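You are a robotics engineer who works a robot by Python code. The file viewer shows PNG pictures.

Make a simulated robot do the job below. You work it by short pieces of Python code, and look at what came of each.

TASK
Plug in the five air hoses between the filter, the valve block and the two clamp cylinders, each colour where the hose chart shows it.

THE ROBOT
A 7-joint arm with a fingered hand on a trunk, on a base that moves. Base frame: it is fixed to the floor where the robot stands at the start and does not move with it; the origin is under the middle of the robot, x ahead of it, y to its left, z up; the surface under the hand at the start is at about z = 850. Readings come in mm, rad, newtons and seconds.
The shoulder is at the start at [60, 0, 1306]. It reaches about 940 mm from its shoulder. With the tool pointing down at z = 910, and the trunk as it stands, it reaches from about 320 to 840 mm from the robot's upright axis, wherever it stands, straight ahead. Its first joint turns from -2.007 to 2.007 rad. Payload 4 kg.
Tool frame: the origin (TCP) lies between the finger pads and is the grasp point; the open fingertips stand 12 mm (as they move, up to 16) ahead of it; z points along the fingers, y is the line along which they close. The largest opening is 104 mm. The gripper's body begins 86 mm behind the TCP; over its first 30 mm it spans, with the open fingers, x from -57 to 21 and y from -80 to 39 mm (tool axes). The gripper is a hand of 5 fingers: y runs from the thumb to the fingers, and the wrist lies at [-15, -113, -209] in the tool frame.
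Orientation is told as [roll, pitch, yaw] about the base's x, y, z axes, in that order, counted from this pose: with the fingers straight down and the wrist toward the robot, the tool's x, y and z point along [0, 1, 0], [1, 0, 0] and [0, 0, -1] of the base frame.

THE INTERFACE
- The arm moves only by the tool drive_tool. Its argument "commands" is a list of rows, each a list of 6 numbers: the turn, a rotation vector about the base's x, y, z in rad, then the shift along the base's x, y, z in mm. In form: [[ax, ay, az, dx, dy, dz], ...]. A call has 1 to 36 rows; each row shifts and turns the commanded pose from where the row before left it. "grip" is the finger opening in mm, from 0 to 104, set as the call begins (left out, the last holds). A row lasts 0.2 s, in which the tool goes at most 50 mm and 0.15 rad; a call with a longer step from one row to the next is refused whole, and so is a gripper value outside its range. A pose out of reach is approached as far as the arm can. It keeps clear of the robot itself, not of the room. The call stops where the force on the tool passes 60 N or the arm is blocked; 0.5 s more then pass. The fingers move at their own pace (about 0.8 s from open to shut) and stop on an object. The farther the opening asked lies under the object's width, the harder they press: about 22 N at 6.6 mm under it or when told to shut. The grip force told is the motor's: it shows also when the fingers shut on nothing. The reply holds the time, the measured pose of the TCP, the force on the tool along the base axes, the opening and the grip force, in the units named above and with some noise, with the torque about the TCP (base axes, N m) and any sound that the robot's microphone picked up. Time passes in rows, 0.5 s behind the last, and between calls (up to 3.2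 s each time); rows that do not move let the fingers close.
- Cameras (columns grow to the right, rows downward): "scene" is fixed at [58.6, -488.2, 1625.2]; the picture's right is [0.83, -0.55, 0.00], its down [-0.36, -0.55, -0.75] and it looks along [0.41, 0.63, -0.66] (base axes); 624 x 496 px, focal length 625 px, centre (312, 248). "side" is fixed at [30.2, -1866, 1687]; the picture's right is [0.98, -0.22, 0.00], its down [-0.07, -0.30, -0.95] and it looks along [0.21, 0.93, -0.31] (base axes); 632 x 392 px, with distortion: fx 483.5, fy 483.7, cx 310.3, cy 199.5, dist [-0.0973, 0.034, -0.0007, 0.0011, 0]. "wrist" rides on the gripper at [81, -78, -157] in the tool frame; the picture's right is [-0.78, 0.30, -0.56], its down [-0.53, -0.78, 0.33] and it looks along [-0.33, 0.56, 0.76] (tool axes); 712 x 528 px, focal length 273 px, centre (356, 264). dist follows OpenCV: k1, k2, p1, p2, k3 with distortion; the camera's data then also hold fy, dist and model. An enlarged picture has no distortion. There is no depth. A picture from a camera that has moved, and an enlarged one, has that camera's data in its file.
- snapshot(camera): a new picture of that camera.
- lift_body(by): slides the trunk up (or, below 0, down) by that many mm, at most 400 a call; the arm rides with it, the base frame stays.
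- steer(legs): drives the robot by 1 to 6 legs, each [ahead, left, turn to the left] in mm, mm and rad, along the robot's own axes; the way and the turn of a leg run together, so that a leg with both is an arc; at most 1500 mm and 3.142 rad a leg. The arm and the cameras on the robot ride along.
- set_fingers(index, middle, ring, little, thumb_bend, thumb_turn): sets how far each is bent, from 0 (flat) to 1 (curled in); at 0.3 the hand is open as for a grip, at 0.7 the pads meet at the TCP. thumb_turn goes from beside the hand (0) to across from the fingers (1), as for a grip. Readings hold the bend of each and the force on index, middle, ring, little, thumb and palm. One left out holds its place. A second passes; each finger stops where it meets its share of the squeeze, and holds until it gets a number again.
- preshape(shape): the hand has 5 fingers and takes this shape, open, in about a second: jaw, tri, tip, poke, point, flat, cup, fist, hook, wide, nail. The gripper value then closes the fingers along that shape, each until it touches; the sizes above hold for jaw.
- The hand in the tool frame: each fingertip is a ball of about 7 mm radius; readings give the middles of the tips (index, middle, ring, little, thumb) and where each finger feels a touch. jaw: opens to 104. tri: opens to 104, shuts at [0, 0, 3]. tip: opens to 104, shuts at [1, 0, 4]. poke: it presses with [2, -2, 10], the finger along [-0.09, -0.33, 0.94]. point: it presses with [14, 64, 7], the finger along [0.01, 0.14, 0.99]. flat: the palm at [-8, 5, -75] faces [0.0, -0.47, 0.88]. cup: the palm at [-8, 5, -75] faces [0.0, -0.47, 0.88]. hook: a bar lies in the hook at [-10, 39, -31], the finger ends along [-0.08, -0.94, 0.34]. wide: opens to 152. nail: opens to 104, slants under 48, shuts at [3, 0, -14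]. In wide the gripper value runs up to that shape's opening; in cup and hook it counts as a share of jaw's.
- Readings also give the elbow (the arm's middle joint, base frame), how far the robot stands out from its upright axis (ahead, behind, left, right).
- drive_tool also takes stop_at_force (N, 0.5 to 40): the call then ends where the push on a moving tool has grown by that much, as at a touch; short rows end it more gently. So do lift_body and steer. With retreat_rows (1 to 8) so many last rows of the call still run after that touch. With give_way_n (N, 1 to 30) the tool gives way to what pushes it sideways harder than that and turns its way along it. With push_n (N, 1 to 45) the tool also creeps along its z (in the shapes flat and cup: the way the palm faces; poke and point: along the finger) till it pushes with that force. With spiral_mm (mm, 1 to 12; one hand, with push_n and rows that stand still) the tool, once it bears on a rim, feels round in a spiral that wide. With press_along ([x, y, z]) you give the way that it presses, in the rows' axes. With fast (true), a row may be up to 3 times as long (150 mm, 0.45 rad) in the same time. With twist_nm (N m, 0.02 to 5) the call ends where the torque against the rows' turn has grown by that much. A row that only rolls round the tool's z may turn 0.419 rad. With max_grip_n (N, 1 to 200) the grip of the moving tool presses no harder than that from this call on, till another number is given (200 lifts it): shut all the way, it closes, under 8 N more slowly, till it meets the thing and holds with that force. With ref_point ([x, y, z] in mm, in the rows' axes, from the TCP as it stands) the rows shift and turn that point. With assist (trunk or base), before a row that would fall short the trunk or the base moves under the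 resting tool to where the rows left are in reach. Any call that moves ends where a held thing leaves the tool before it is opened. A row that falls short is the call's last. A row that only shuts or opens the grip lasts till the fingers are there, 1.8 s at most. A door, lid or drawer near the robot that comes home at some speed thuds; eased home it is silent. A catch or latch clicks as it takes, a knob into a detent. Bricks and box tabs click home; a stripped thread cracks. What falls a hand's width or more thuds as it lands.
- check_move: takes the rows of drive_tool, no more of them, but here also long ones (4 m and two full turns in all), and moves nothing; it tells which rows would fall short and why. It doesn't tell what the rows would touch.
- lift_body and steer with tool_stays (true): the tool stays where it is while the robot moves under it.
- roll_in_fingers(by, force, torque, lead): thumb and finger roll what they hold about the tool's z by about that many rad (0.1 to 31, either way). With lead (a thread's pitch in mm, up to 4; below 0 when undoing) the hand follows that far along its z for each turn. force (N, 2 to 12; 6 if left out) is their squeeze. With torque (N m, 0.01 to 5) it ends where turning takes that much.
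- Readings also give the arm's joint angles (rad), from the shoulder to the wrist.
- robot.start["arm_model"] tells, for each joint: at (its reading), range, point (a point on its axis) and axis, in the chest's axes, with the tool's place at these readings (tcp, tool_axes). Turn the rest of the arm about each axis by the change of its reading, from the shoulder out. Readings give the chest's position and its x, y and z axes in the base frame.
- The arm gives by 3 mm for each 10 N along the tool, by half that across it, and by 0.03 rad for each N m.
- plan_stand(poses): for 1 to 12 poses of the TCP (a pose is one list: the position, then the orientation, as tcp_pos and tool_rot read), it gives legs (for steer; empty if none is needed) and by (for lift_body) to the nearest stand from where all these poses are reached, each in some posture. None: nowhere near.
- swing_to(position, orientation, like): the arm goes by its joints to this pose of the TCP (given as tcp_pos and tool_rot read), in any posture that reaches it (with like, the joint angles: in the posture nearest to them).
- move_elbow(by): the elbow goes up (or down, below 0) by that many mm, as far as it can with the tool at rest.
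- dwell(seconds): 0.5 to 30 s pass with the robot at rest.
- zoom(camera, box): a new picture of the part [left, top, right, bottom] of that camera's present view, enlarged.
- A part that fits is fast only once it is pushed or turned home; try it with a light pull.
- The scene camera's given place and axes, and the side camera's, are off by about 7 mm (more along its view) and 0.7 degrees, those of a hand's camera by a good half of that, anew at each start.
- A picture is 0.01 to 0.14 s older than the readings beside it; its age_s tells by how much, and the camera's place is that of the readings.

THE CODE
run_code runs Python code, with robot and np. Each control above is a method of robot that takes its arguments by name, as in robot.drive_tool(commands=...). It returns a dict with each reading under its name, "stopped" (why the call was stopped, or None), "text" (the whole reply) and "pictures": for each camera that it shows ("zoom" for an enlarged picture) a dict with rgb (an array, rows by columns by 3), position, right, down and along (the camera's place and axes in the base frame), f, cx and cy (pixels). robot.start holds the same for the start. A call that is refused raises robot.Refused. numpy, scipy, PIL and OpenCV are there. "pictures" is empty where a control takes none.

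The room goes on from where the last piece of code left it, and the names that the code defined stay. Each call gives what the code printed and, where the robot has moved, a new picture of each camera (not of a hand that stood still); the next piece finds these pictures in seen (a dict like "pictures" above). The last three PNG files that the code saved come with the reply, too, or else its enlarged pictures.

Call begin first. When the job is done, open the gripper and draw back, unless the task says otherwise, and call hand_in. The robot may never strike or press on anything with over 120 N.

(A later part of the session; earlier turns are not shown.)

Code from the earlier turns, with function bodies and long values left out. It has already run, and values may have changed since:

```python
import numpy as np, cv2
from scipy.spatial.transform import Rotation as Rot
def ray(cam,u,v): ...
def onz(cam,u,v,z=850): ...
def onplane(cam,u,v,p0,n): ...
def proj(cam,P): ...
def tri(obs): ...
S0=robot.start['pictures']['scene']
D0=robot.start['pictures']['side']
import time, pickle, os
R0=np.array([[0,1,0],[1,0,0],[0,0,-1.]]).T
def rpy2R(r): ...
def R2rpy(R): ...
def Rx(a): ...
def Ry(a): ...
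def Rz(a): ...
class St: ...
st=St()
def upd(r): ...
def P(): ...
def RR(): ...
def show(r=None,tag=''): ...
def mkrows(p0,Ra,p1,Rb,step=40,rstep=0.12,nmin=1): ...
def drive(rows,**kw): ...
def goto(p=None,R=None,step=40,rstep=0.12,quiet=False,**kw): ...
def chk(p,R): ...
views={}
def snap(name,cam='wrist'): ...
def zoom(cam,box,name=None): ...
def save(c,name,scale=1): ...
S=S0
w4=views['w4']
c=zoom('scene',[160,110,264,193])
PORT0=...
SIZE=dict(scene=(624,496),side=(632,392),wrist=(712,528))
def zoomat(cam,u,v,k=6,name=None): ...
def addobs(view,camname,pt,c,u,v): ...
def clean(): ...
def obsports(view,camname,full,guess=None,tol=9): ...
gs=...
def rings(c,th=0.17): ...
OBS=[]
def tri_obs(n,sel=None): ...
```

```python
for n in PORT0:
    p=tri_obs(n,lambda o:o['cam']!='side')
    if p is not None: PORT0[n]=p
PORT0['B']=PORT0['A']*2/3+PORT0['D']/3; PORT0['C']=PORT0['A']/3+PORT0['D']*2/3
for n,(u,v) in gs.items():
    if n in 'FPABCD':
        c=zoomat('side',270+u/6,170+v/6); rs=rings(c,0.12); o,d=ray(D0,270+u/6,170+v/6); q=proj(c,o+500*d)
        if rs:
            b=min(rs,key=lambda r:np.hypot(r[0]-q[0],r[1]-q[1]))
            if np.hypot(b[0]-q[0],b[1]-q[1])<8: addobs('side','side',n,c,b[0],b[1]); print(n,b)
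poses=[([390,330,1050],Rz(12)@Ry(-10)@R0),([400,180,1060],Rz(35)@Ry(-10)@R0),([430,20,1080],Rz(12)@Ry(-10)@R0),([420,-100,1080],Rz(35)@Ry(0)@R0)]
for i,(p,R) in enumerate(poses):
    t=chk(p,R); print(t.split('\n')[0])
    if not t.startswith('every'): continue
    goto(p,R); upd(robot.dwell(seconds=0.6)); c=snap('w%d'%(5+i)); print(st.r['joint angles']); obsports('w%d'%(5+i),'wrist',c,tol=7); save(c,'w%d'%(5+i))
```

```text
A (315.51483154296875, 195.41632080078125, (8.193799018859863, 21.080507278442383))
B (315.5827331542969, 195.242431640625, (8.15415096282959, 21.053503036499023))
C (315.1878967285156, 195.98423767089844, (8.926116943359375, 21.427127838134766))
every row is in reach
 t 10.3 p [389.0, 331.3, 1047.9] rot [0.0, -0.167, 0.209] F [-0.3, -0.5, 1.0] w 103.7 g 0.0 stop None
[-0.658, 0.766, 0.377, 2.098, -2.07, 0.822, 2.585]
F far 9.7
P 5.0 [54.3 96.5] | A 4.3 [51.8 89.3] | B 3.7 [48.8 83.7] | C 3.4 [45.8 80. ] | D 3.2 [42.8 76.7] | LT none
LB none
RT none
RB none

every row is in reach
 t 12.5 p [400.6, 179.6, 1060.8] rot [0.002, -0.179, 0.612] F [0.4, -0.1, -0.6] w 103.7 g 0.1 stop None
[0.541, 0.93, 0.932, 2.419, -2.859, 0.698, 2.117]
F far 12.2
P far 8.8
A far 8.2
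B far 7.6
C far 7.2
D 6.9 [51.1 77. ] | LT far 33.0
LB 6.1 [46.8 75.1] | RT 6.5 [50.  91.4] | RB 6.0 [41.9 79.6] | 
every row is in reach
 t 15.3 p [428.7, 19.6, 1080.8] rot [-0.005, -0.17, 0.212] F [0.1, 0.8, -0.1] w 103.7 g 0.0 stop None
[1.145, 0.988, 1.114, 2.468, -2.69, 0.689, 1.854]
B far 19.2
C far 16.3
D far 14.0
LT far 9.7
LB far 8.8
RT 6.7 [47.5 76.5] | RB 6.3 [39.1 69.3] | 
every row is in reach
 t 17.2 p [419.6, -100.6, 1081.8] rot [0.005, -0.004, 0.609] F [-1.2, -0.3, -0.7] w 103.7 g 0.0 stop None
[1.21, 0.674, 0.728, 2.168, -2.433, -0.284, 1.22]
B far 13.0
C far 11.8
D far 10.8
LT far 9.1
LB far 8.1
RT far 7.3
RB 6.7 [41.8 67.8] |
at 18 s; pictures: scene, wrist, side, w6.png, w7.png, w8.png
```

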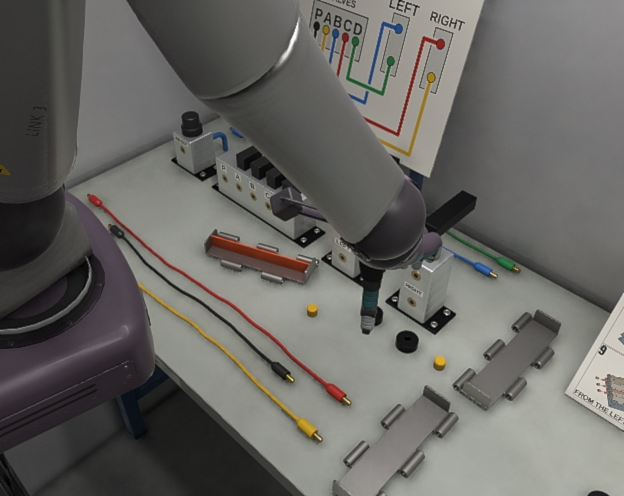

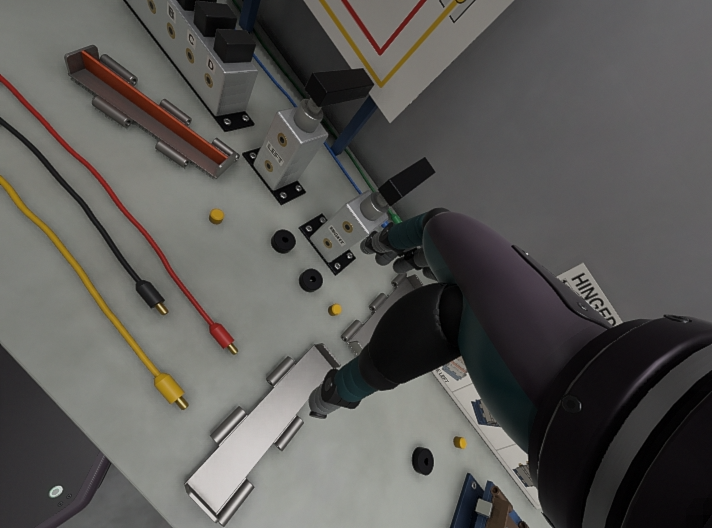

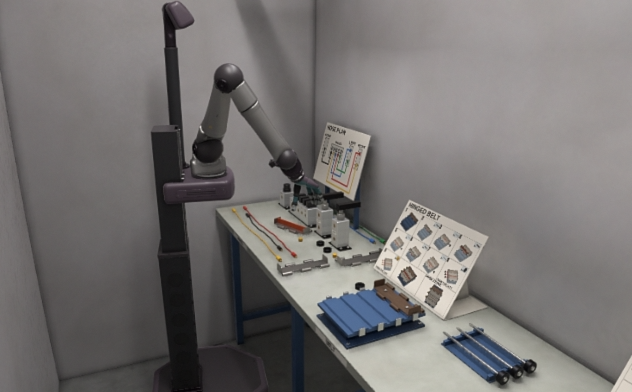

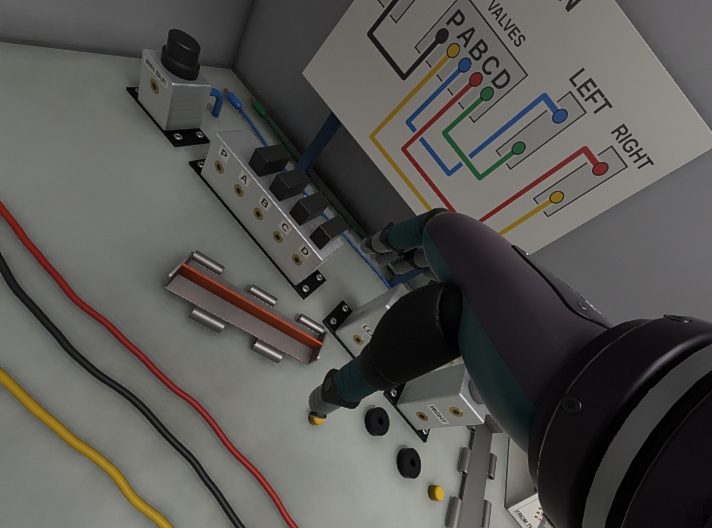

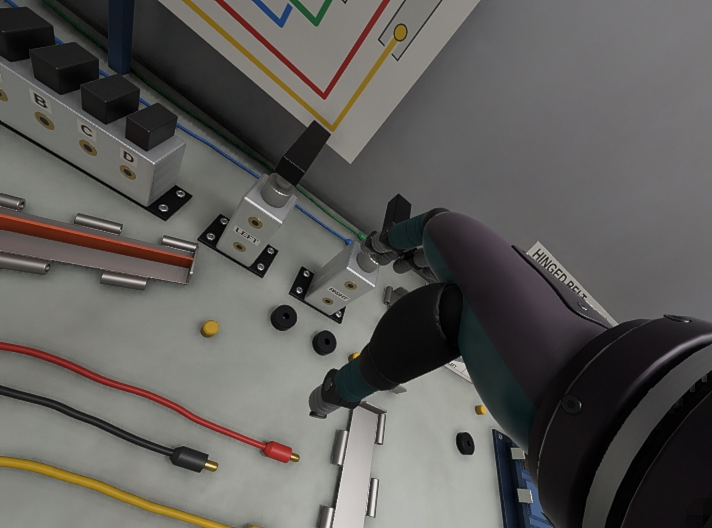

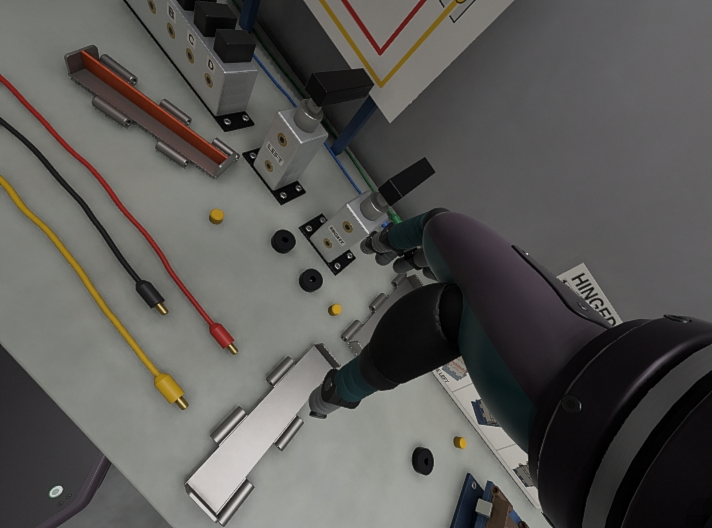

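```python
from scipy.optimize import least_squares
CAL={k:np.zeros(6) for k in ['wrist','scene','side']}
PTS={k:np.array(v,float) for k,v in PORT0.items()}
FIXED={}
def corr(camname,pos,ax,cal=None):
    x=(cal or CAL)[camname]
    return pos+ax@x[:3], ax@Rot.from_rotvec(x[3:]).as_matrix()
def cc(c,camname):
    ax=np.array([c['right'],c['down'],c['along']]).T
    p,a=corr(camname,np.array(c['position']),ax); d=dict(c); d['position']=p; d['right'],d['down'],d['along']=a.T; return d
def BA(verbose=True):
    global CAL
    names=[n for n in PTS if sum(o['pt']==n for o in OBS)>=2]
    vs=sorted({o['view'] for o in OBS if o['cam']=='wrist'})
    obs=[o for o in OBS if o['pt'] in names or o['pt'] in FIXED]
    x0=np.r_[CAL['wrist'],CAL['scene'],CAL['side'],np.concatenate([PTS[n] for n in names]),np.zeros(6*len(vs))]
    def unpack(x):
        cal=dict(wrist=x[:6],scene=x[6:12],side=x[12:18]); pts={n:x[18+3*i:21+3*i] for i,n in enumerate(names)}; pts.update(FIXED)
        k=18+3*len(names); vv={v:x[k+6*i:k+6*i+6] for i,v in enumerate(vs)}
        return cal,pts,vv
    def res(x,raw=False):
        cal,pts,vv=unpack(x); r=[]
        Rc={k:Rot.from_rotvec(v[3:]).as_matrix() for k,v in cal.items()}; Rv={k:Rot.from_rotvec(v[3:]).as_matrix() for k,v in vv.items()}
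        for o in obs:
            p=o['pos']+o['ax']@cal[o['cam']][:3]; a=o['ax']@Rc[o['cam']]
            if o['cam']=='wrist': p=p+vv[o['view']][:3]; a=Rv[o['view']]@a
            q=a.T@(pts[o['pt']]-p); e=(q[:2]/q[2]-o['xy'])
            r.append(e*q[2] if raw else e*q[2]/o.get('sig',0.25))
        if raw: return np.array(r)
        r=[np.concatenate(r),cal['wrist'][:3]/3,cal['wrist'][3:]/0.006,cal['scene'][:3]/[6,6,12],cal['scene'][3:]/0.012,cal['side'][:3]/[6,6,12],cal['side'][3:]/0.012]
        for v in vv.values(): r+= [v[:3]/0.4,v[3:]/0.002]
        return np.concatenate(r)
    s=least_squares(res,x0,x_scale='jac',loss='soft_l1',f_scale=2)
    cal,pts,vv=unpack(s.x); CAL={k:v.copy() for k,v in cal.items()}
    for n in names: PTS[n]=pts[n].copy()
    e=res(s.x,True)
    if verbose:
        for k,v in CAL.items(): print(k,v[:3],np.degrees(v[3:]))
        for k,v in vv.items(): print(k,v[:3],np.degrees(v[3:]))
        print('rms',np.sqrt((e**2).mean()),'cost',s.cost,[(o['view'],o['pt'],np.round(x,1)) for o,x in zip(obs,e) if np.linalg.norm(x)>0.7])
        for n in names: print(n,PTS[n])
BA()
for n in PORT0: PORT0[n]=PTS[n]
OBS=[o for o in OBS if o['view']!='w8']
obsports('w8','wrist',cc(views['w8'],'wrist'),tol=6)
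BA()
save(np.zeros((8,8,3),np.uint8),'blank')
```

```text
wrist [ 0.19  1.47 -0.84] [-0.14  0.07 -0.19]
scene [ 1.1   1.92 -6.59] [-0.63  0.22  0.28]
side [-1.85  1.16  4.2 ] [ 0.04  0.42 -0.11]
w4 [ 0.03  0.05 -0.02] [-0.    0.01 -0.01]
w5 [-0.08 -0.12  0.11] [-0.08 -0.   -0.04]
w6 [ 0.01  0.04 -0.07] [0.02 0.02 0.06]
w7 [-0.    0.13 -0.03] [0.07 0.01 0.05]
w8 [ 0.06 -0.09  0.02] [-0.04 -0.04 -0.04]
rms 0.04318899473434409 cost 3.709941263730876 []
F [445.26 574.33 908.48]
P [473.65 441.66 903.02]
A [482.43 400.72 902.85]
B [491.14 359.77 902.8 ]
C [499.95 318.79 902.57]
D [508.63 277.66 902.67]
LT [538.91 134.72 952.36]
LB [538.84 134.94 892.59]
RT [569.88 -11.8  952.4 ]
RB [569.86 -11.72 892.52]
B 1.8 [ 37.5 103.4] | C 1.8 [38.6 97.4] | D 1.7 [39.6 92.4] | LT 1.9 [50.9 87.4] | LB 1.7 [41.2 76.2] | RT 1.9 [52.4 75.9] | RB 1.9 [42.1 67.4] | 
wrist [ 0.49  2.62 -1.26] [ 0.   0.  -0.2]
scene [ 0.13  1.88 -5.16] [-0.63  0.25  0.22]
side [-3.13  0.79  5.81] [ 0.03  0.43 -0.19]
w4 [-0.03  0.08  0.02] [-0.02  0.02 -0.08]
w5 [-0.05 -0.19  0.06] [-0.1  -0.   -0.06]
w6 [ 0.06  0.05 -0.12] [0.02 0.02 0.07]
w7 [ 0.01  0.2  -0.05] [0.1  0.01 0.08]
w8 [ 0.03 -0.14  0.1 ] [ 0.   -0.04  0.01]
rms 0.03949638570584447 cost 4.969440371818448 []
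F [444.73 573.93 908.31]
P [473.07 441.34 903.09]
A [481.85 400.43 902.98]
B [490.58 359.5  902.94]
C [499.36 318.6  902.78]
D [508.06 277.57 902.88]
LT [538.31 134.99 952.58]
LB [538.33 135.13 892.84]
RT [569.36 -11.28 952.6 ]
RB [569.43 -11.17 892.75]
at 18 s; pictures: blank.png
```

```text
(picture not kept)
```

```python
TH=12.06
B=Rz(TH)
def b2w(p): return B@np.array(p,float)
def w2b(p): return B.T@np.array(p,float)
for n in PTS: print(n,w2b(PTS[n]))
ZT=848.
def projN(cam,Pw):
    q=Pw-cam['position']; x,y,z=q@cam['right'],q@cam['down'],q@cam['along']
    z=np.where(z<1,np.nan,z)
    return cam['cx']+cam['f']*x/z-0.5,cam['cy']+cam['f']*y/z-0.5
def ortho(cam,z=ZT+8,ur=(150,900),vr=(-400,700),s=1.0,grid=50):
    vs=np.arange(vr[1],vr[0],-1/s); us=np.arange(ur[1],ur[0],-1/s)
    V,U=np.meshgrid(vs,us); Pw=np.stack([U,V,np.full_like(U,z)],-1)@B.T
    mu,mv=projN(cam,Pw)
    im=cv2.remap(cam['rgb'],np.nan_to_num(mu,nan=-9).astype(np.float32),np.nan_to_num(mv,nan=-9).astype(np.float32),cv2.INTER_CUBIC)
    im=np.ascontiguousarray(im)
    if grid:
        ov=im.copy()
        for u in np.arange(np.ceil(ur[0]/grid)*grid,ur[1],grid):
            y=int(round((ur[1]-u)*s)); cv2.line(ov,(0,y),(im.shape[1],y),(0,255,255),1); cv2.putText(im,'%d'%u,(2,y-2),0,0.4,(255,255,0),1);cv2.putText(ov,'%d'%u,(2,y-2),0,0.4,(255,255,0),1)
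        for v in np.arange(np.ceil(vr[0]/grid)*grid,vr[1],grid):
            x=int(round((vr[1]-v)*s)); cv2.line(ov,(x,0),(x,im.shape[0]),(0,255,255),1); cv2.putText(im,'%d'%v,(x+2,12),0,0.4,(255,255,0),1);cv2.putText(ov,'%d'%v,(x+2,12),0,0.4,(255,255,0),1)
        im=cv2.addWeighted(im,0.78,ov,0.22,0)
    return im
save(ortho(cc(S0,'scene')),'o_scene')
save(ortho(cc(views['w3'],'wrist')),'o_w3')
c=cc(zoom('wrist',[130,270,280,420]),'wrist')
save(ortho(c,ZT+9,(290,400),(-230,-30),5,10),'o_plug')
```

```text
F [554.83 468.35 908.31]
P [554.84 332.75 903.09]
A [554.88 290.91 902.98]
B [554.87 249.06 902.94]
C [554.91 207.23 902.78]
D [554.84 165.29 902.88]
LT [554.63  19.54 952.58]
LB [554.69  19.67 892.84]
RT [ 554.44 -129.99  952.6 ]
RB [ 554.53 -129.9   892.75]
at 18 s; pictures: o_scene.png, o_w3.png, o_plug.png
```

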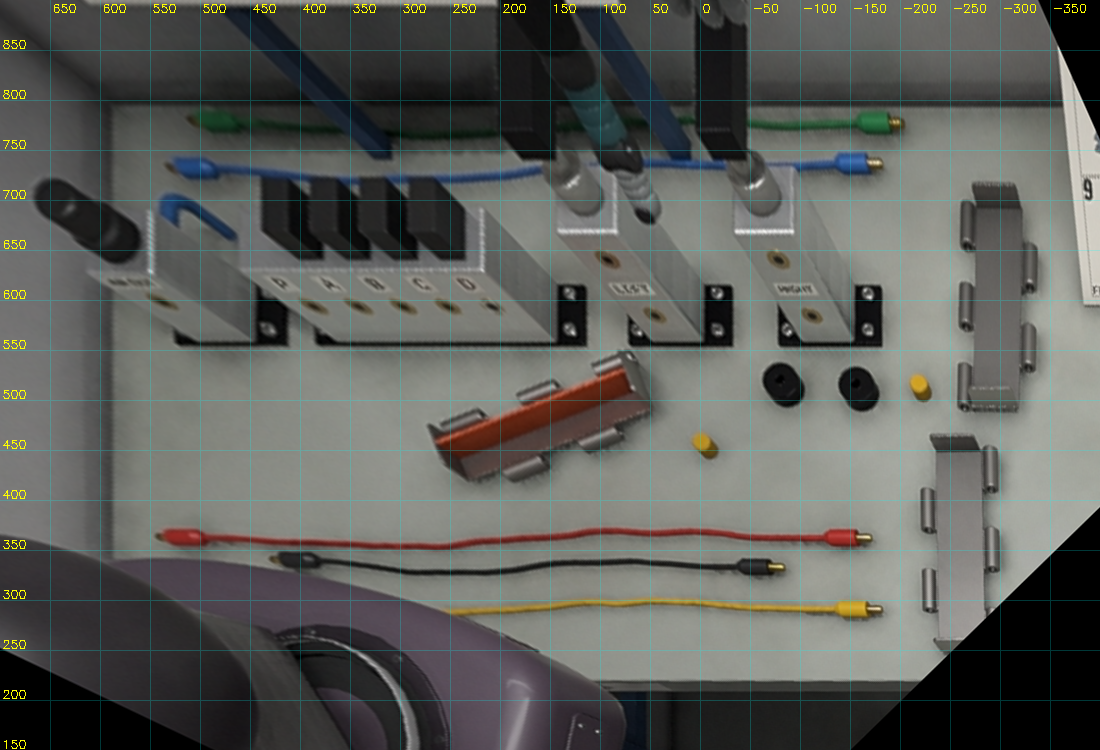

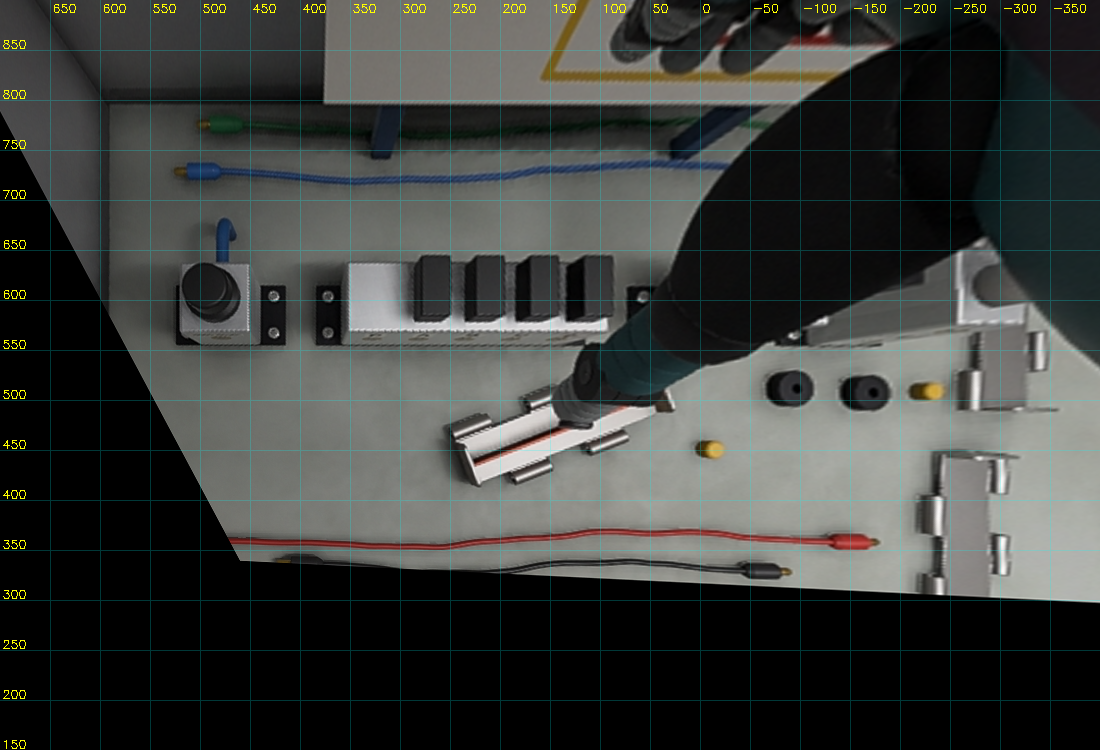

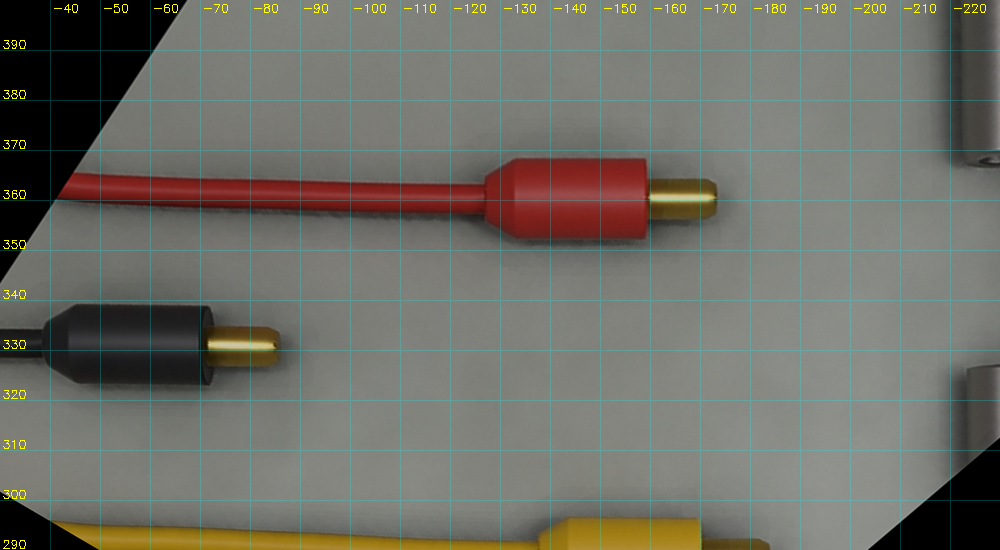

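```python
S=cc(S0,'scene');D=cc(D0,'side')
Wv={k:cc(v,'wrist') for k,v in views.items() if k.startswith('w')}
def tb(n,obs):
    p,e=tri(obs); print(n,w2b(p).round(0),e)
tb('chartBR',[(Wv['w0'],219,121),(Wv['w1'],200,118),(Wv['w7'],351,163),(Wv['w8'],389,124),(S,428,177)])
tb('chartBL',[(Wv['w3'],237,212),(S,260,93),(Wv['w4'],321,241),(Wv['w6'],303,73)])
tb('chartTR',[(Wv['w3'],628,206),(Wv['w2'],515,55),(Wv['w4'],631,250),(D,370,135)])
tb('chartTL',[(Wv['w4'],473,52),(D,327,123)])
tb('filtertop',[(Wv['w3'],108,279),(S,191,116),(Wv['w4'],215,274),(Wv['w6'],184,39)])
tb('clampL back',[(Wv['w0'],162,88),(Wv['w1'],149,89),(S,393,155)])
tb('clampR back',[(Wv['w0'],282,157),(Wv['w1'],254,148),(S,470,194)])
tb('clampR front',[(Wv['w0'],258,215),(Wv['w1'],232,194),(S,428,220)])
tb('corner',[(Wv['w3'],99,152),(S,236,110),(Wv['w4'],186,202),(Wv['w6'],231,68)])
# wall corner: vertical line
def vline(obs):
    A=[];b=[]
    for cam,u,v in obs:
        o,d=ray(cam,u,v); n=np.array([-d[1],d[0]]); n/=np.linalg.norm(n); A.append(n); b.append(n@o[:2])
    x=np.linalg.lstsq(np.array(A),np.array(b),rcond=None)[0]; return w2b(np.r_[x,0]),np.array(A)@x-b
print(vline([(Wv['w3'],72,40),(Wv['w3'],92,130),(Wv['w4'],250,40),(Wv['w4'],195,170),(S,233,80),(S,229,40),(D,315,40),(Wv['w6'],245,30)]))
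save(Wv['w4']['rgb'][0:260,120:400],'a',3)
save(np.clip(Wv['w3']['rgb'][0:260,0:280]*1.8,0,255).astype(np.uint8),'b',3)
c=zoom('scene',[440,200,560,296]); save(c,'c')
```

```text
chartBR [ 696.  -40. 1020.] [2.0, 0.2, 1.1, 2.8, 1.6]
chartBL [ 698.  378. 1019.] [1.0, 1.6, 0.6, 1.8]
chartTR [ 772.  -38. 1308.] [1.8, 1.4, 1.4, 2.1]
chartTL [ 772.  377. 1306.] [2.0, 2.0]
filtertop [583. 468. 977.] [3.3, 3.2, 1.9, 1.3]
clampL back [ 670.   19. 1049.] [0.4, 0.6, 0.2]
clampR back [ 674. -130. 1044.] [1.0, 1.3, 0.3]
clampR front [ 563. -128. 1056.] [2.5, 0.8, 1.9]
corner [798. 592. 854.] [1.2, 1.5, 0.9, 1.6]
(array([808.25, 601.39,   0.  ]), array([ 1.9 , -0.44, -0.72, -0.82, -1.23, -1.99,  0.26,  2.89]))
at 18 s; pictures: a.png, b.png, c.png
```

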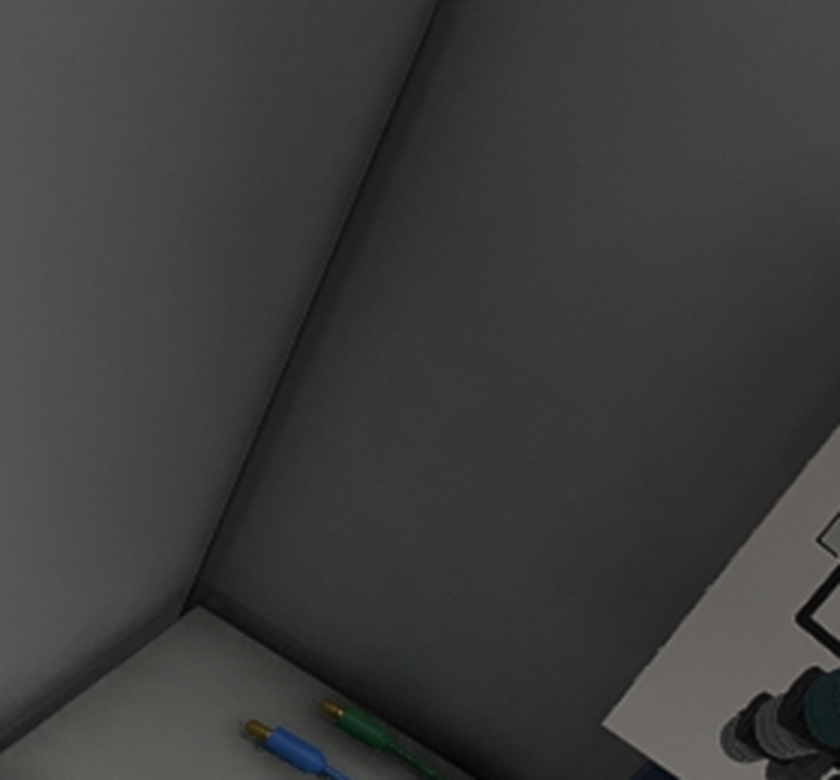

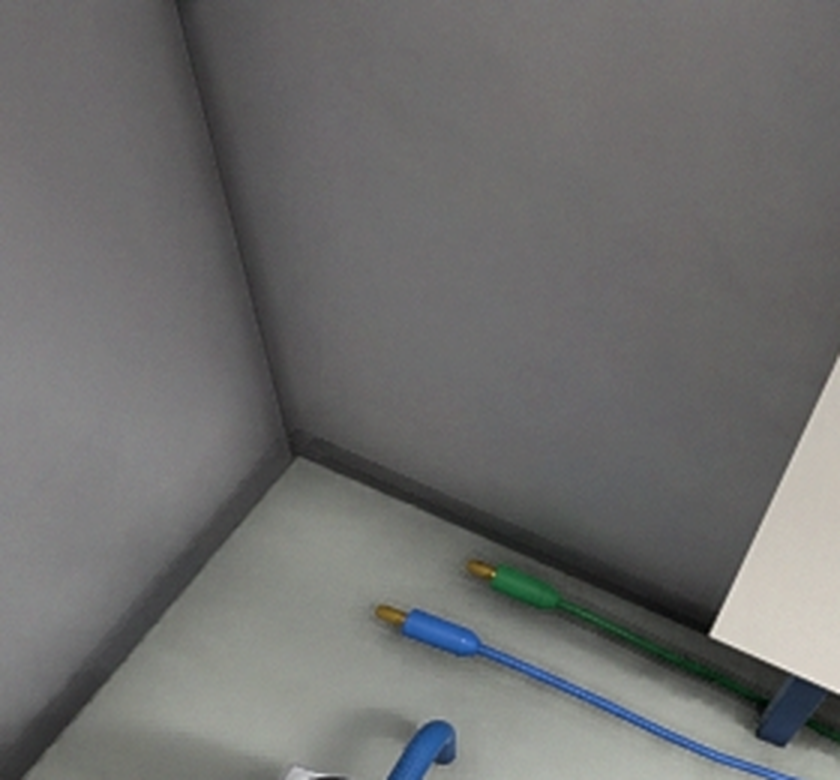

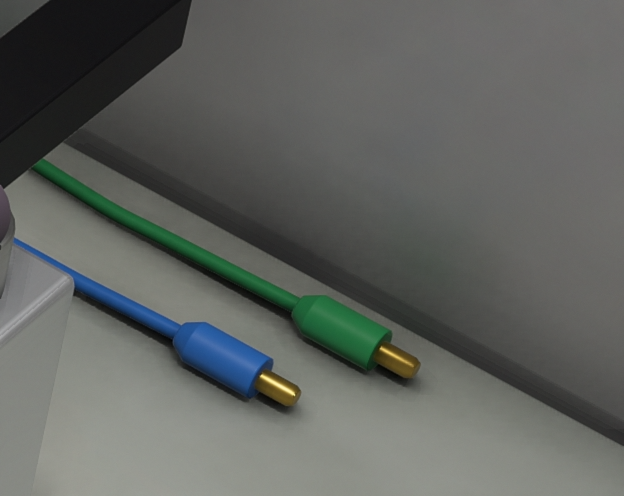

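```python
def gb(p=None,Rb=None,**kw):
    return goto(None if p is None else b2w(p),None if Rb is None else B@Rb,**kw)
def Pb(): return w2b(P())
def Rb_(): return B.T@RR()
gb([420,-150,1170],R0)
r=upd(robot.preshape(shape='tri')); print(r['fingertips'],r['width'],r['bend'])
FT={}
for g in [60,45,36,28,20,16]:
    r=upd(robot.drive_tool(commands=[[0]*6]*2,grip=g)); print(g,r['width'],r['fingertips'],r['bend']); FT[g]=np.array(r['fingertips'])
r=upd(robot.drive_tool(commands=[[0]*6]*2,grip=30))
def lookat(cam,Pw,k=6,name=None):
    base={'scene':S,'side':D}.get(cam)
    if base is None: base=wristcam()
    uv=proj(base,Pw); return cc(zoomat(cam,uv[0],uv[1],k,name),cam)
def wristcam():
    R=RR(); w=views['w0']; Rw=w['R']
    d=dict(f=w['f'],cx=w['cx'],cy=w['cy'],position=P()+R@Rw.T@(w['position']-w['tcp']))
    for k in ['right','down','along']: d[k]=R@Rw.T@w[k]
    return cc(d,'wrist')
def drawtool(c,xs=[0],yr=(-150,80),zr=(-220,20),step=20):
    im=c['rgb'].copy(); ov=im.copy()
    for x in xs:
        for y in range(-160,81,step):
            a,b=[proj(c,P()+RR()@[x,y,z]) for z in zr]; cv2.line(ov,tuple(np.int32(a)),tuple(np.int32(b)),(255,255,0) if y else (255,0,0),1)
        for z in range(-220,21,step):
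            a,b=[proj(c,P()+RR()@[x,y,z]) for y in yr]; cv2.line(ov,tuple(np.int32(a)),tuple(np.int32(b)),(255,255,0) if z else (255,0,0),1)
    return cv2.addWeighted(im,.7,ov,.3,0)
c=lookat('side',P()+RR()@[0,-30,-90],5); save(drawtool(c),'a',1.8)
c=lookat('scene',P()+RR()@[0,-30,-90],2); save(c,'b',1.3)
c=lookat('wrist',P()+RR()@[0,0,-20],2); save(c,'c')
```

```text
t 19.2 p [440.9, -54.8, 1171.9] rot [-0.001, -0.002, 0.211] F [-0.5, 0.3, 0.4] w 103.7 g 0.1 stop None
[[9.0, 58.2, 3.5], [-9.0, 59.4, 3.8], [-24.8, -7.2, -52.4], [-37.0, -9.2, -57.0], [0.1, -59.6, 2.6]] 101.9 [0.31, 0.3, 0.93, 0.93, 0.3, 0.97]
60 59.0 [[8.9, 36.7, 3.6], [-9.1, 38.0, 4.4], [-25.4, -6.6, -55.8], [-36.7, -8.3, -61.6], [0.1, -38.5, 3.5]] [0.47, 0.47, 0.95, 0.96, 0.47, 1.0]
45 44.6 [[9.3, 29.6, 5.0], [-9.3, 28.8, 3.4], [-24.9, -7.1, -55.2], [-36.1, -7.6, -62.1], [-0.1, -30.0, 3.7]] [0.52, 0.53, 0.95, 0.96, 0.52, 1.0]
36 33.5 [[8.9, 24.8, 4.4], [-8.9, 25.3, 3.9], [-25.4, -6.6, -56.3], [-37.4, -7.5, -62.7], [0.3, -25.3, 3.2]] [0.56, 0.56, 0.95, 0.96, 0.57, 1.0]
28 28.8 [[7.7, 21.6, 3.9], [-8.9, 21.7, 4.7], [-24.5, -6.8, -54.2], [-36.5, -6.8, -61.0], [-0.5, -22.4, 2.8]] [0.59, 0.6, 0.95, 0.96, 0.59, 1.0]
20 20.6 [[8.0, 17.3, 3.4], [-9.7, 17.2, 3.8], [-24.6, -7.6, -55.9], [-36.3, -7.9, -62.2], [0.3, -17.8, 3.6]] [0.63, 0.62, 0.95, 0.96, 0.62, 1.0]
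16 16.7 [[8.4, 15.4, 3.7], [-9.4, 13.1, 3.5], [-24.6, -7.6, -55.9], [-36.6, -7.5, -61.9], [-0.3, -13.9, 2.2]] [0.64, 0.65, 0.95, 0.97, 0.64, 1.0]
at 29 s; pictures: scene, wrist, side, a.png, b.png, c.png
```

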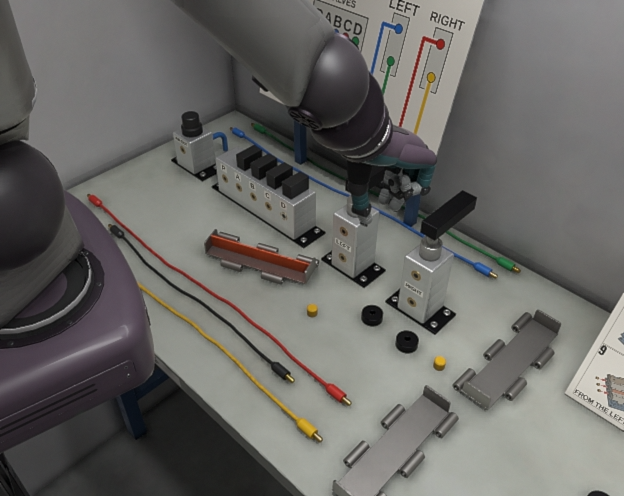

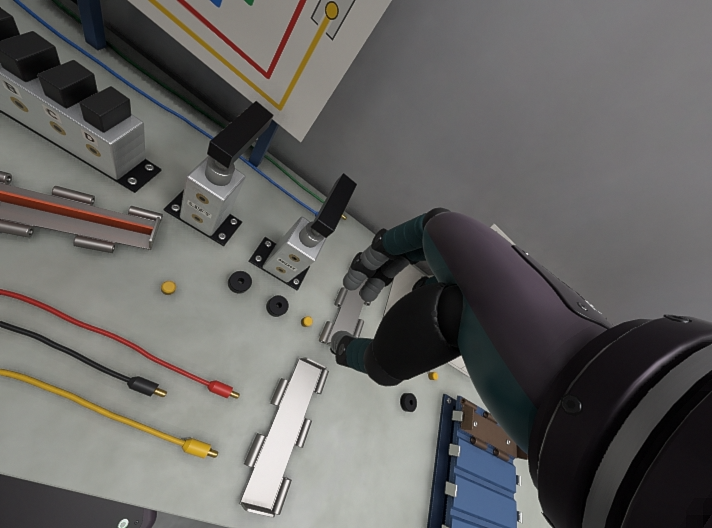

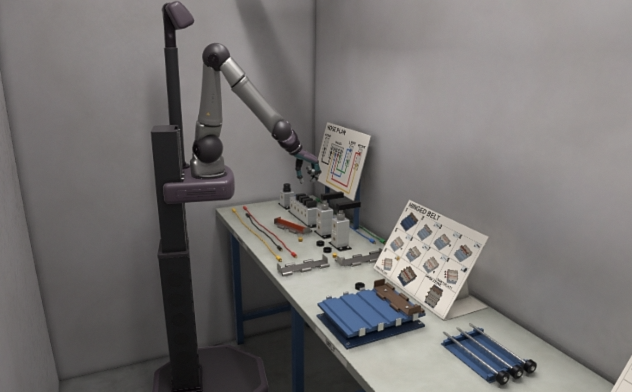

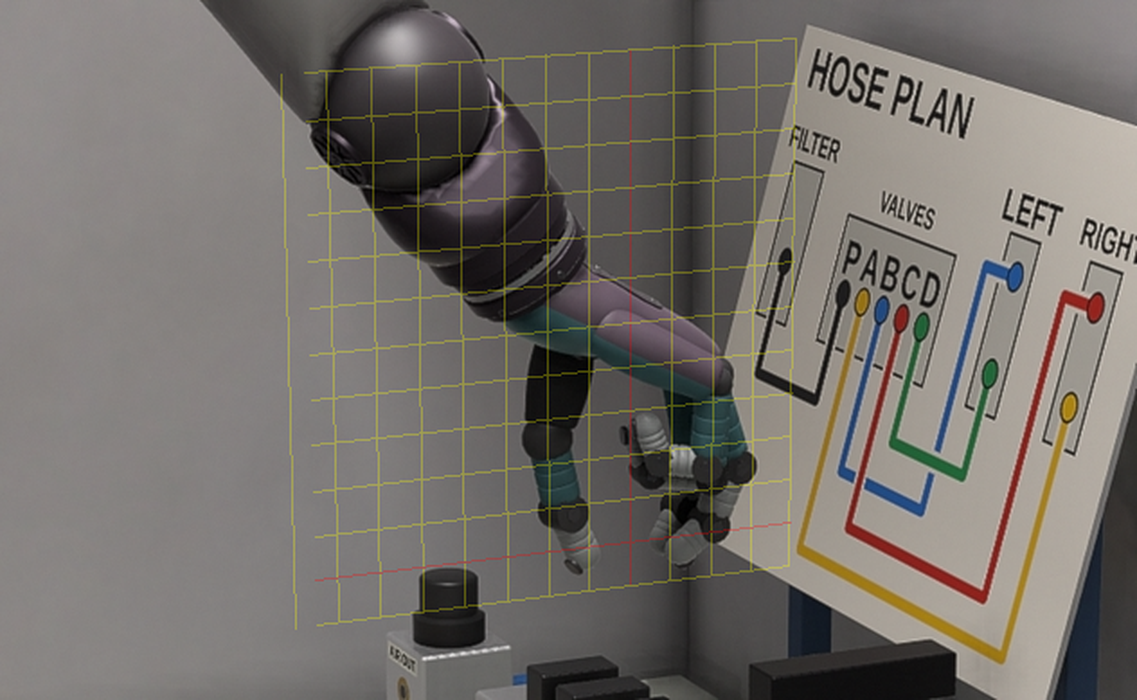

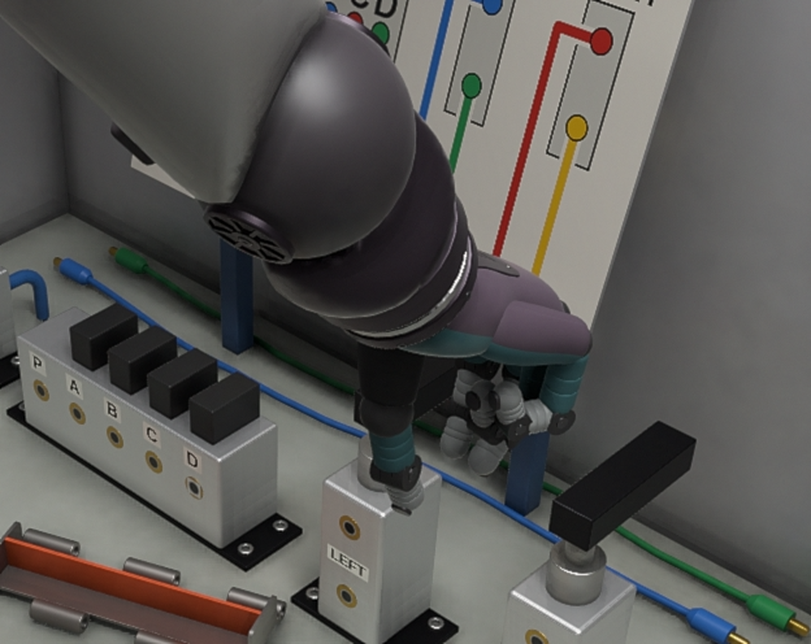

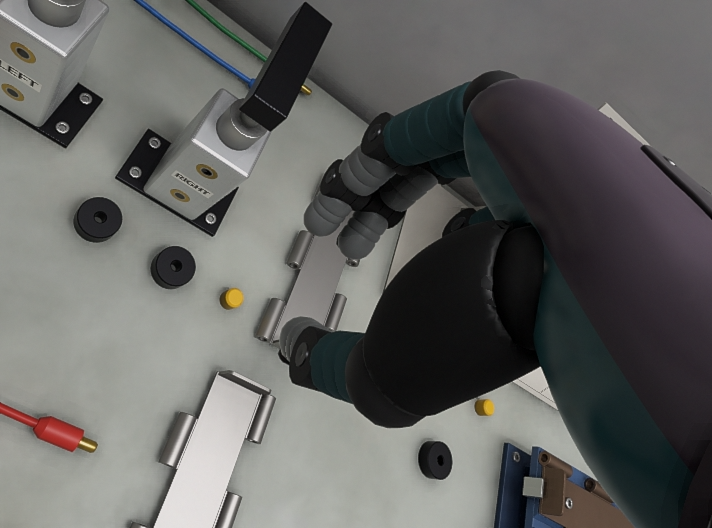

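```python
from scipy.ndimage import map_coordinates
PROF_T=[(14,2.6),(12.3,4),(0,4)]; PROF_B=[(0,7.6),(-0.4,8),(-26,8),(-32,3.2)]
def frame(a):
    a=a/np.linalg.norm(a); h=np.array([0,0,1.]) if abs(a[2])<0.9 else np.array([1.,0,0])
    e1=np.cross(h,a); e1/=np.linalg.norm(e1); return np.array([a,e1,np.cross(a,e1)]).T
def circ(prof,n=48):
    t=np.linspace(0,2*np.pi,n,endpoint=False)
    return np.concatenate([np.c_[np.full(n,s),r*np.cos(t),r*np.sin(t)] for s,r in prof])
MT,MB=circ(PROF_T),circ(PROF_B)
def pj(c,X):
    q=X-c['position']; z=q@c['along']; return np.c_[c['cx']+c['f']*(q@c['right'])/z-.5,c['cy']+c['f']*(q@c['down'])/z-.5]
def contour(c,p,Fm,ds=0.7):
    hs=[]
    for M in (MT,MB):
        uv=pj(c,p+M@Fm.T); idx=cv2.convexHull(uv.astype(np.float32),returnPoints=False)[:,0]; hs.append((M[idx],uv[idx]))
    out=[]
    mmpx=((p-c['position'])@c['along'])/c['f']
    for k,(M,uv) in enumerate(hs):
        other=hs[1-k][1].astype(np.float32); cen=uv.mean(0)
        for i in range(len(M)):
            j=(i+1)%len(M); d=uv[j]-uv[i]; L=np.linalg.norm(d)
            if L<1e-6: continue
            n=np.array([d[1],-d[0]])/L
            if n@(uv[i]-cen)<0: n=-n
            m=max(1,int(L*mmpx/ds))
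            for t in (np.arange(m)+.5)/m:
                q=uv[i]+t*d; X=M[i]+t*(M[j]-M[i])
                if cv2.pointPolygonTest(other,(float(q[0]),float(q[1])),True)>-0.4/mmpx: continue
                if X[0]<-31: continue
                out.append((X,q,n,k,min(1,L*mmpx/m/ds)))
    return out,mmpx
def fgmap(rgb,col):
    g=cv2.GaussianBlur(rgb,(0,0),1.0).astype(np.float32); r,gr,b=g[...,0],g[...,1],g[...,2]; s=r+gr+b+30
    brass=np.clip((np.minimum(r,gr*1.25)-b)/s/0.16,0,1)
    if col=='red': body=np.clip((r-np.maximum(gr,b))/s/0.3,0,1)
    elif col=='blue': body=np.clip((b-r)/s/0.25,0,1)
    elif col=='green': body=np.clip((gr-np.maximum(r,b))/s/0.15,0,1)
    elif col=='yellow': body=np.clip((np.minimum(r,gr*1.25)-b)/s/0.3,0,1)
    else: body=np.clip((110-(r+gr+b)/3)/70,0,1)
    return brass,body
def fitplug(cams,col,p,a,zfix=None,sigp=5,siga=0.3,ranges=(5,3,1.5,1.0,0.8),smin=-99,verbose=True):
    p=np.array(p,float); a=np.array(a,float); a/=np.linalg.norm(a); p0=p.copy(); a0=a.copy()
    maps=[fgmap(c['rgb'],col) for c in cams]
    for rg in ranges:
        Fm=frame(a); data=[]
        for c,mp in zip(cams,maps):
            pts,mmpx=contour(c,p,Fm); ts=np.arange(-rg/mmpx-2,rg/mmpx+2.01,0.5); X=[];Q=[];N=[];Wt=[]
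            for x,q,n,k,w in pts:
                if x[0]<smin: continue
                L=q+ts[:,None]*n
                if L.min()<0 or L[:,0].max()>mp[0].shape[1]-1 or L[:,1].max()>mp[0].shape[0]-1: continue
                v=map_coordinates(mp[k],[L[:,1],L[:,0]],order=1); dv=v[:-8]-v[8:]; i=np.argmax(dv)
                if dv[i]<0.25: continue
                lo,hi=max(0,i-3),min(len(dv),i+4); ww=np.clip(dv[lo:hi]-0.6*dv[i],0,None); t=(ww*ts[4:-4][lo:hi]).sum()/ww.sum()
                X.append(x);Q.append(q+t*n);N.append(n);Wt.append(np.sqrt(w))
            if X: data.append((c,np.array(X),np.array(Q),np.array(N),np.array(Wt),mmpx))
        def res(x):
            Rr=Rot.from_rotvec(Fm@[0,x[3],x[4]]).as_matrix(); pp=p+x[:3]; F2=Rr@Fm
            r=[(((pj(c,pp+X@F2.T)-Q)*N).sum(1)*mm-x[5])*w/0.3 for c,X,Q,N,w,mm in data]
            r+=[(pp-p0)/sigp,(F2[:,0]-a0)/siga,[x[5]/0.05]]
            if zfix is not None: r+=[np.full(30,(pp[2]-zfix)/0.5),np.full(30,F2[2,0]/0.02)]
            return np.concatenate(r)
        s=least_squares(res,np.zeros(6),loss='cauchy',f_scale=max(0.7,rg/1.2),x_scale=[1,1,1,.05,.05,.1])
        a=Rot.from_rotvec(Fm@[0,s.x[3],s.x[4]]).apply(a); p=p+s.x[:3]
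    n=sum(len(d[1]) for d in data)
    if verbose: print(col,'bench p',w2b(p),'axis',w2b(a).round(3),'n',[len(d[1]) for d in data],'med',round(float(np.median(abs(s.fun[:n]))*0.3),2))
    return p,a
def overlay(cams,plugs,marks=[],size=420,half=40):
    ims=[]
    for c in cams:
        im=c['rgb'].copy(); im=np.clip(255*(im/255.)**0.75,0,255).astype(np.uint8)
        p,a=plugs[0]; cen=pj(c,(p-6*a)[None])[0]; mmpx=((p-c['position'])@c['along'])/c['f']; h=half/mmpx; k=size/(2*h)
        M=np.array([[k,0,size/2-k*cen[0]],[0,k,size/2-k*cen[1]]]); im=cv2.warpAffine(im,M,(size,size),flags=cv2.INTER_CUBIC)
        for p,a in plugs:
            for x,q,n,kk,w in contour(c,p,frame(a),1.5)[0]:
                cv2.circle(im,tuple(np.int32(np.round(M@np.r_[q,1]))),1,(0,255,255),-1)
        for m in marks:
            q=pj(c,np.array(m)[None])[0]; cv2.drawMarker(im,tuple(np.int32(np.round(M@np.r_[q,1]))),(255,0,255),cv2.MARKER_CROSS,9,1)
        ims.append(im)
    return np.concatenate(ims,1)
p=b2w([360,-159,856]); a=b2w([0,-1,0])
cams=[lookat('wrist',p,5),lookat('scene',p),lookat('side',p)]
p,a=fitplug(cams,'red',p,a)
save(overlay(cams,[(p,a)]),'a')
```

```text
red bench p [ 359.6  -159.65  860.74] axis [ 0.   -1.   -0.03] n [169, 160, 103] med 0.18
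at 29 s; pictures: a.png
```

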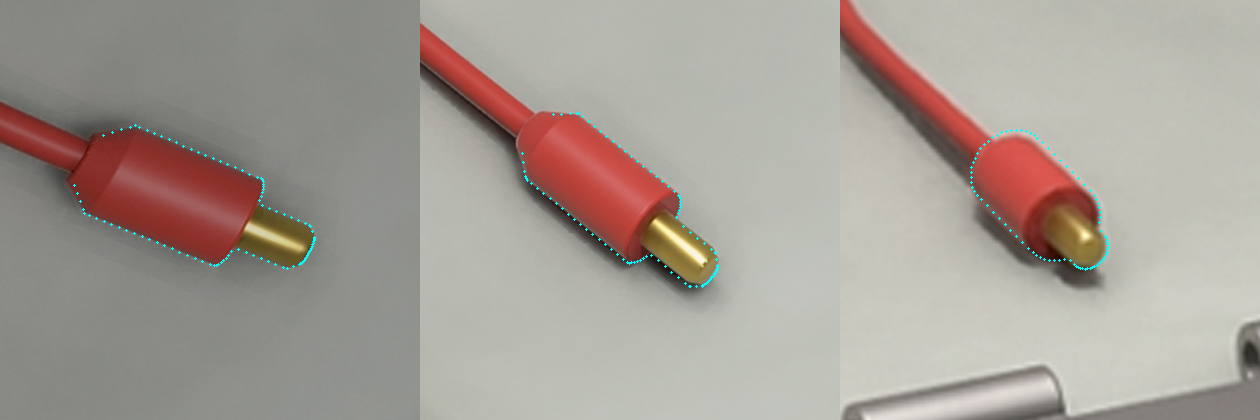

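```python
ZT=852.7
def toolR(a,th=12,roll=0):
    # bench-frame tool axes: a = direction toward the plug tip; th lean away from the tip; roll about a (+: wrist side goes up/over)
    a=np.array(a,float); a/=np.linalg.norm(a); n=np.array([0,0,1.])-a*a[2]; n/=np.linalg.norm(n)
    t=np.radians(th); x=a*np.cos(t)+n*np.sin(t); z=-n*np.cos(t)+a*np.sin(t); y=np.cross(z,x)
    return Rot.from_rotvec(a*np.radians(roll)).as_matrix()@np.array([x,y,z]).T
def adir(deg): return np.array([np.cos(np.radians(deg)),np.sin(np.radians(deg)),0])
def parts(p=None,Rb=None):
    p=Pb() if p is None else np.array(p,float); Rb=Rb_() if Rb is None else Rb
    return dict(wrist=(p+Rb@[-15,-113,-209]).round(0),cam=(p+Rb@[81,-78,-157]).round(0))
def state():
    print('tcp b',Pb().round(1),'q',st.r['joint angles'],'elbow',w2b(st.r['elbow']).round(0),parts(),'F',w2b(st.r['force']).round(1),'w',st.r['width'],st.r['grip_force'])
def chkb(p,Rb): return chk(b2w(p),B@Rb).split('fingertips')[0].strip()
def settle(t=0.5): return upd(robot.dwell(seconds=t))
print(parts([540,468,908],toolR([1,0,0],12,30)),parts([540,468,908],toolR([1,0,0],12,-30)))
Rg=toolR([0,1,0],12)
print(chkb([380,470,1150],Rg))
gb([380,470,1150],Rg); state()
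print(chkb([360,490,980],Rg))
gb([360,490,980],Rg); settle(); state()
```

```text
{'wrist': array([ 482.,  465., 1139.]), 'cam': array([ 587.,  450., 1095.])} {'wrist': array([ 482.,  667., 1026.]), 'cam': array([ 587.,  621., 1017.])}
every row is in reach
 t 32.9 p [275.2, 533.9, 1145.2] rot [0.207, -0.002, 0.211] F [-1.3, 0.8, -0.9] w 30.7 g 0.0 stop None
tcp b [ 380.7  464.6 1145.2] q [-0.651, 0.899, 0.981, 1.677, -1.623, 1.091, 2.161] elbow [ 305.  106. 1523.] {'wrist': array([ 267.,  407., 1346.]), 'cam': array([ 302.,  512., 1315.])} F [-1.1  1.1 -0.9] w 30.7 0.0
every row is in reach
 t 34.5 p [249.1, 556.3, 982.1] rot [0.207, -0.002, 0.211] F [0.1, 0.1, -0.7] w 30.7 g 0.0 stop None
tcp b [359.8 491.7 982.3] q [-0.838, 1.248, 0.791, 1.567, -1.93, 1.054, 2.447] elbow [ 329.  184. 1416.] {'wrist': array([ 246.,  434., 1184.]), 'cam': array([ 281.,  539., 1152.])} F [0.9 0.2 0. ] w 30.7 0.1
at 35 s; pictures: scene, wrist, side
```

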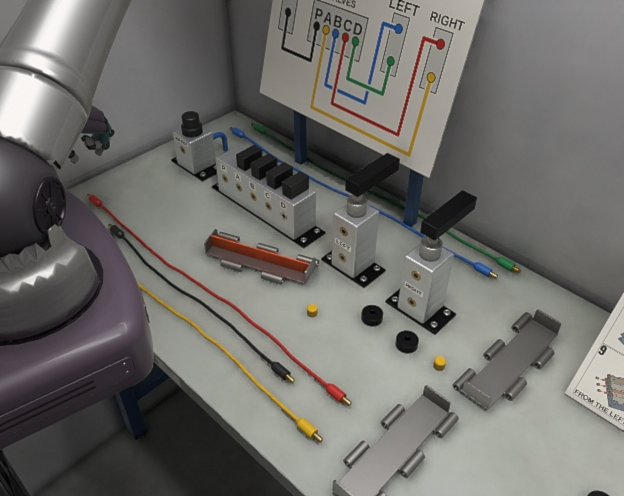

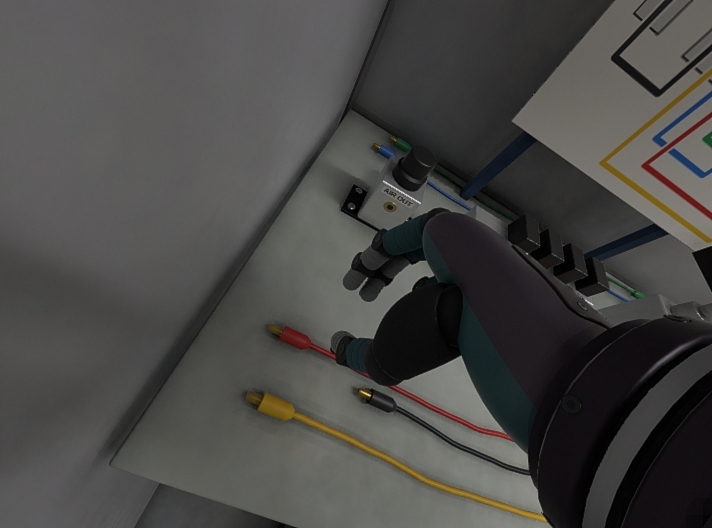

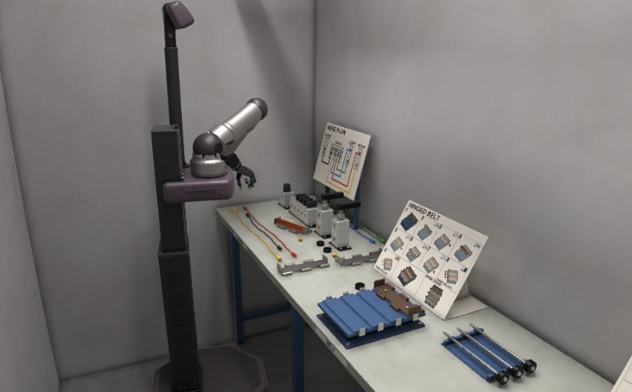

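```python
def fine(p,Rb,tol=0.5,n=4,**kw):
    for i in range(n):
        e=np.linalg.norm(np.array(p)-Pb()); er=Rot.from_matrix(Rb@Rb_().T).magnitude()
        if e<tol and er<0.006: break
        r=gb(p,Rb,quiet=True,**kw)
        if r['stopped']: print('STOPPED',r['stopped']); break
    return np.array(p)-Pb()
def findplug(col,tip_uv,back_uv,cam='wrist',extra=(),z=None,name='a',k=4):
    z=ZT+8 if z is None else z
    base=wristcam() if cam=='wrist' else S
    t=onz(base,*tip_uv,z); b=onz(base,*back_uv,z); a=(t-b)/np.linalg.norm(t-b); p=(t+b)/2+9*a
    cams=[lookat(cam,p-8*a,k if cam=='wrist' else 6)]+[lookat(e,p) for e in extra]
    p,a=fitplug(cams,col,p,a,zfix=z)
    return p,a,cams
pr,ar,c1=findplug('red',(268,327),(310,345),extra=['scene'])
py,ay,c2=findplug('yellow',(245,396),(295,415))
pk,ak,c3=findplug('black',(355,392),(396,407),extra=['scene'])
save(np.concatenate([overlay(c1,[(pr,ar)]),overlay(c2,[(py,ay)])],1),'a'); save(overlay(c3,[(pk,ak)]),'b')
```

```text
red bench p [360.57 522.08 860.58] axis [0. 1. 0.] n [168, 119] med 0.12
yellow bench p [296.58 511.7  860.7 ] axis [0.01 1.   0.  ] n [171] med 0.09
black bench p [337.43 408.3  860.19] axis [0.03 1.   0.  ] n [140, 109] med 0.07
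at 35 s; pictures: a.png, b.png
```

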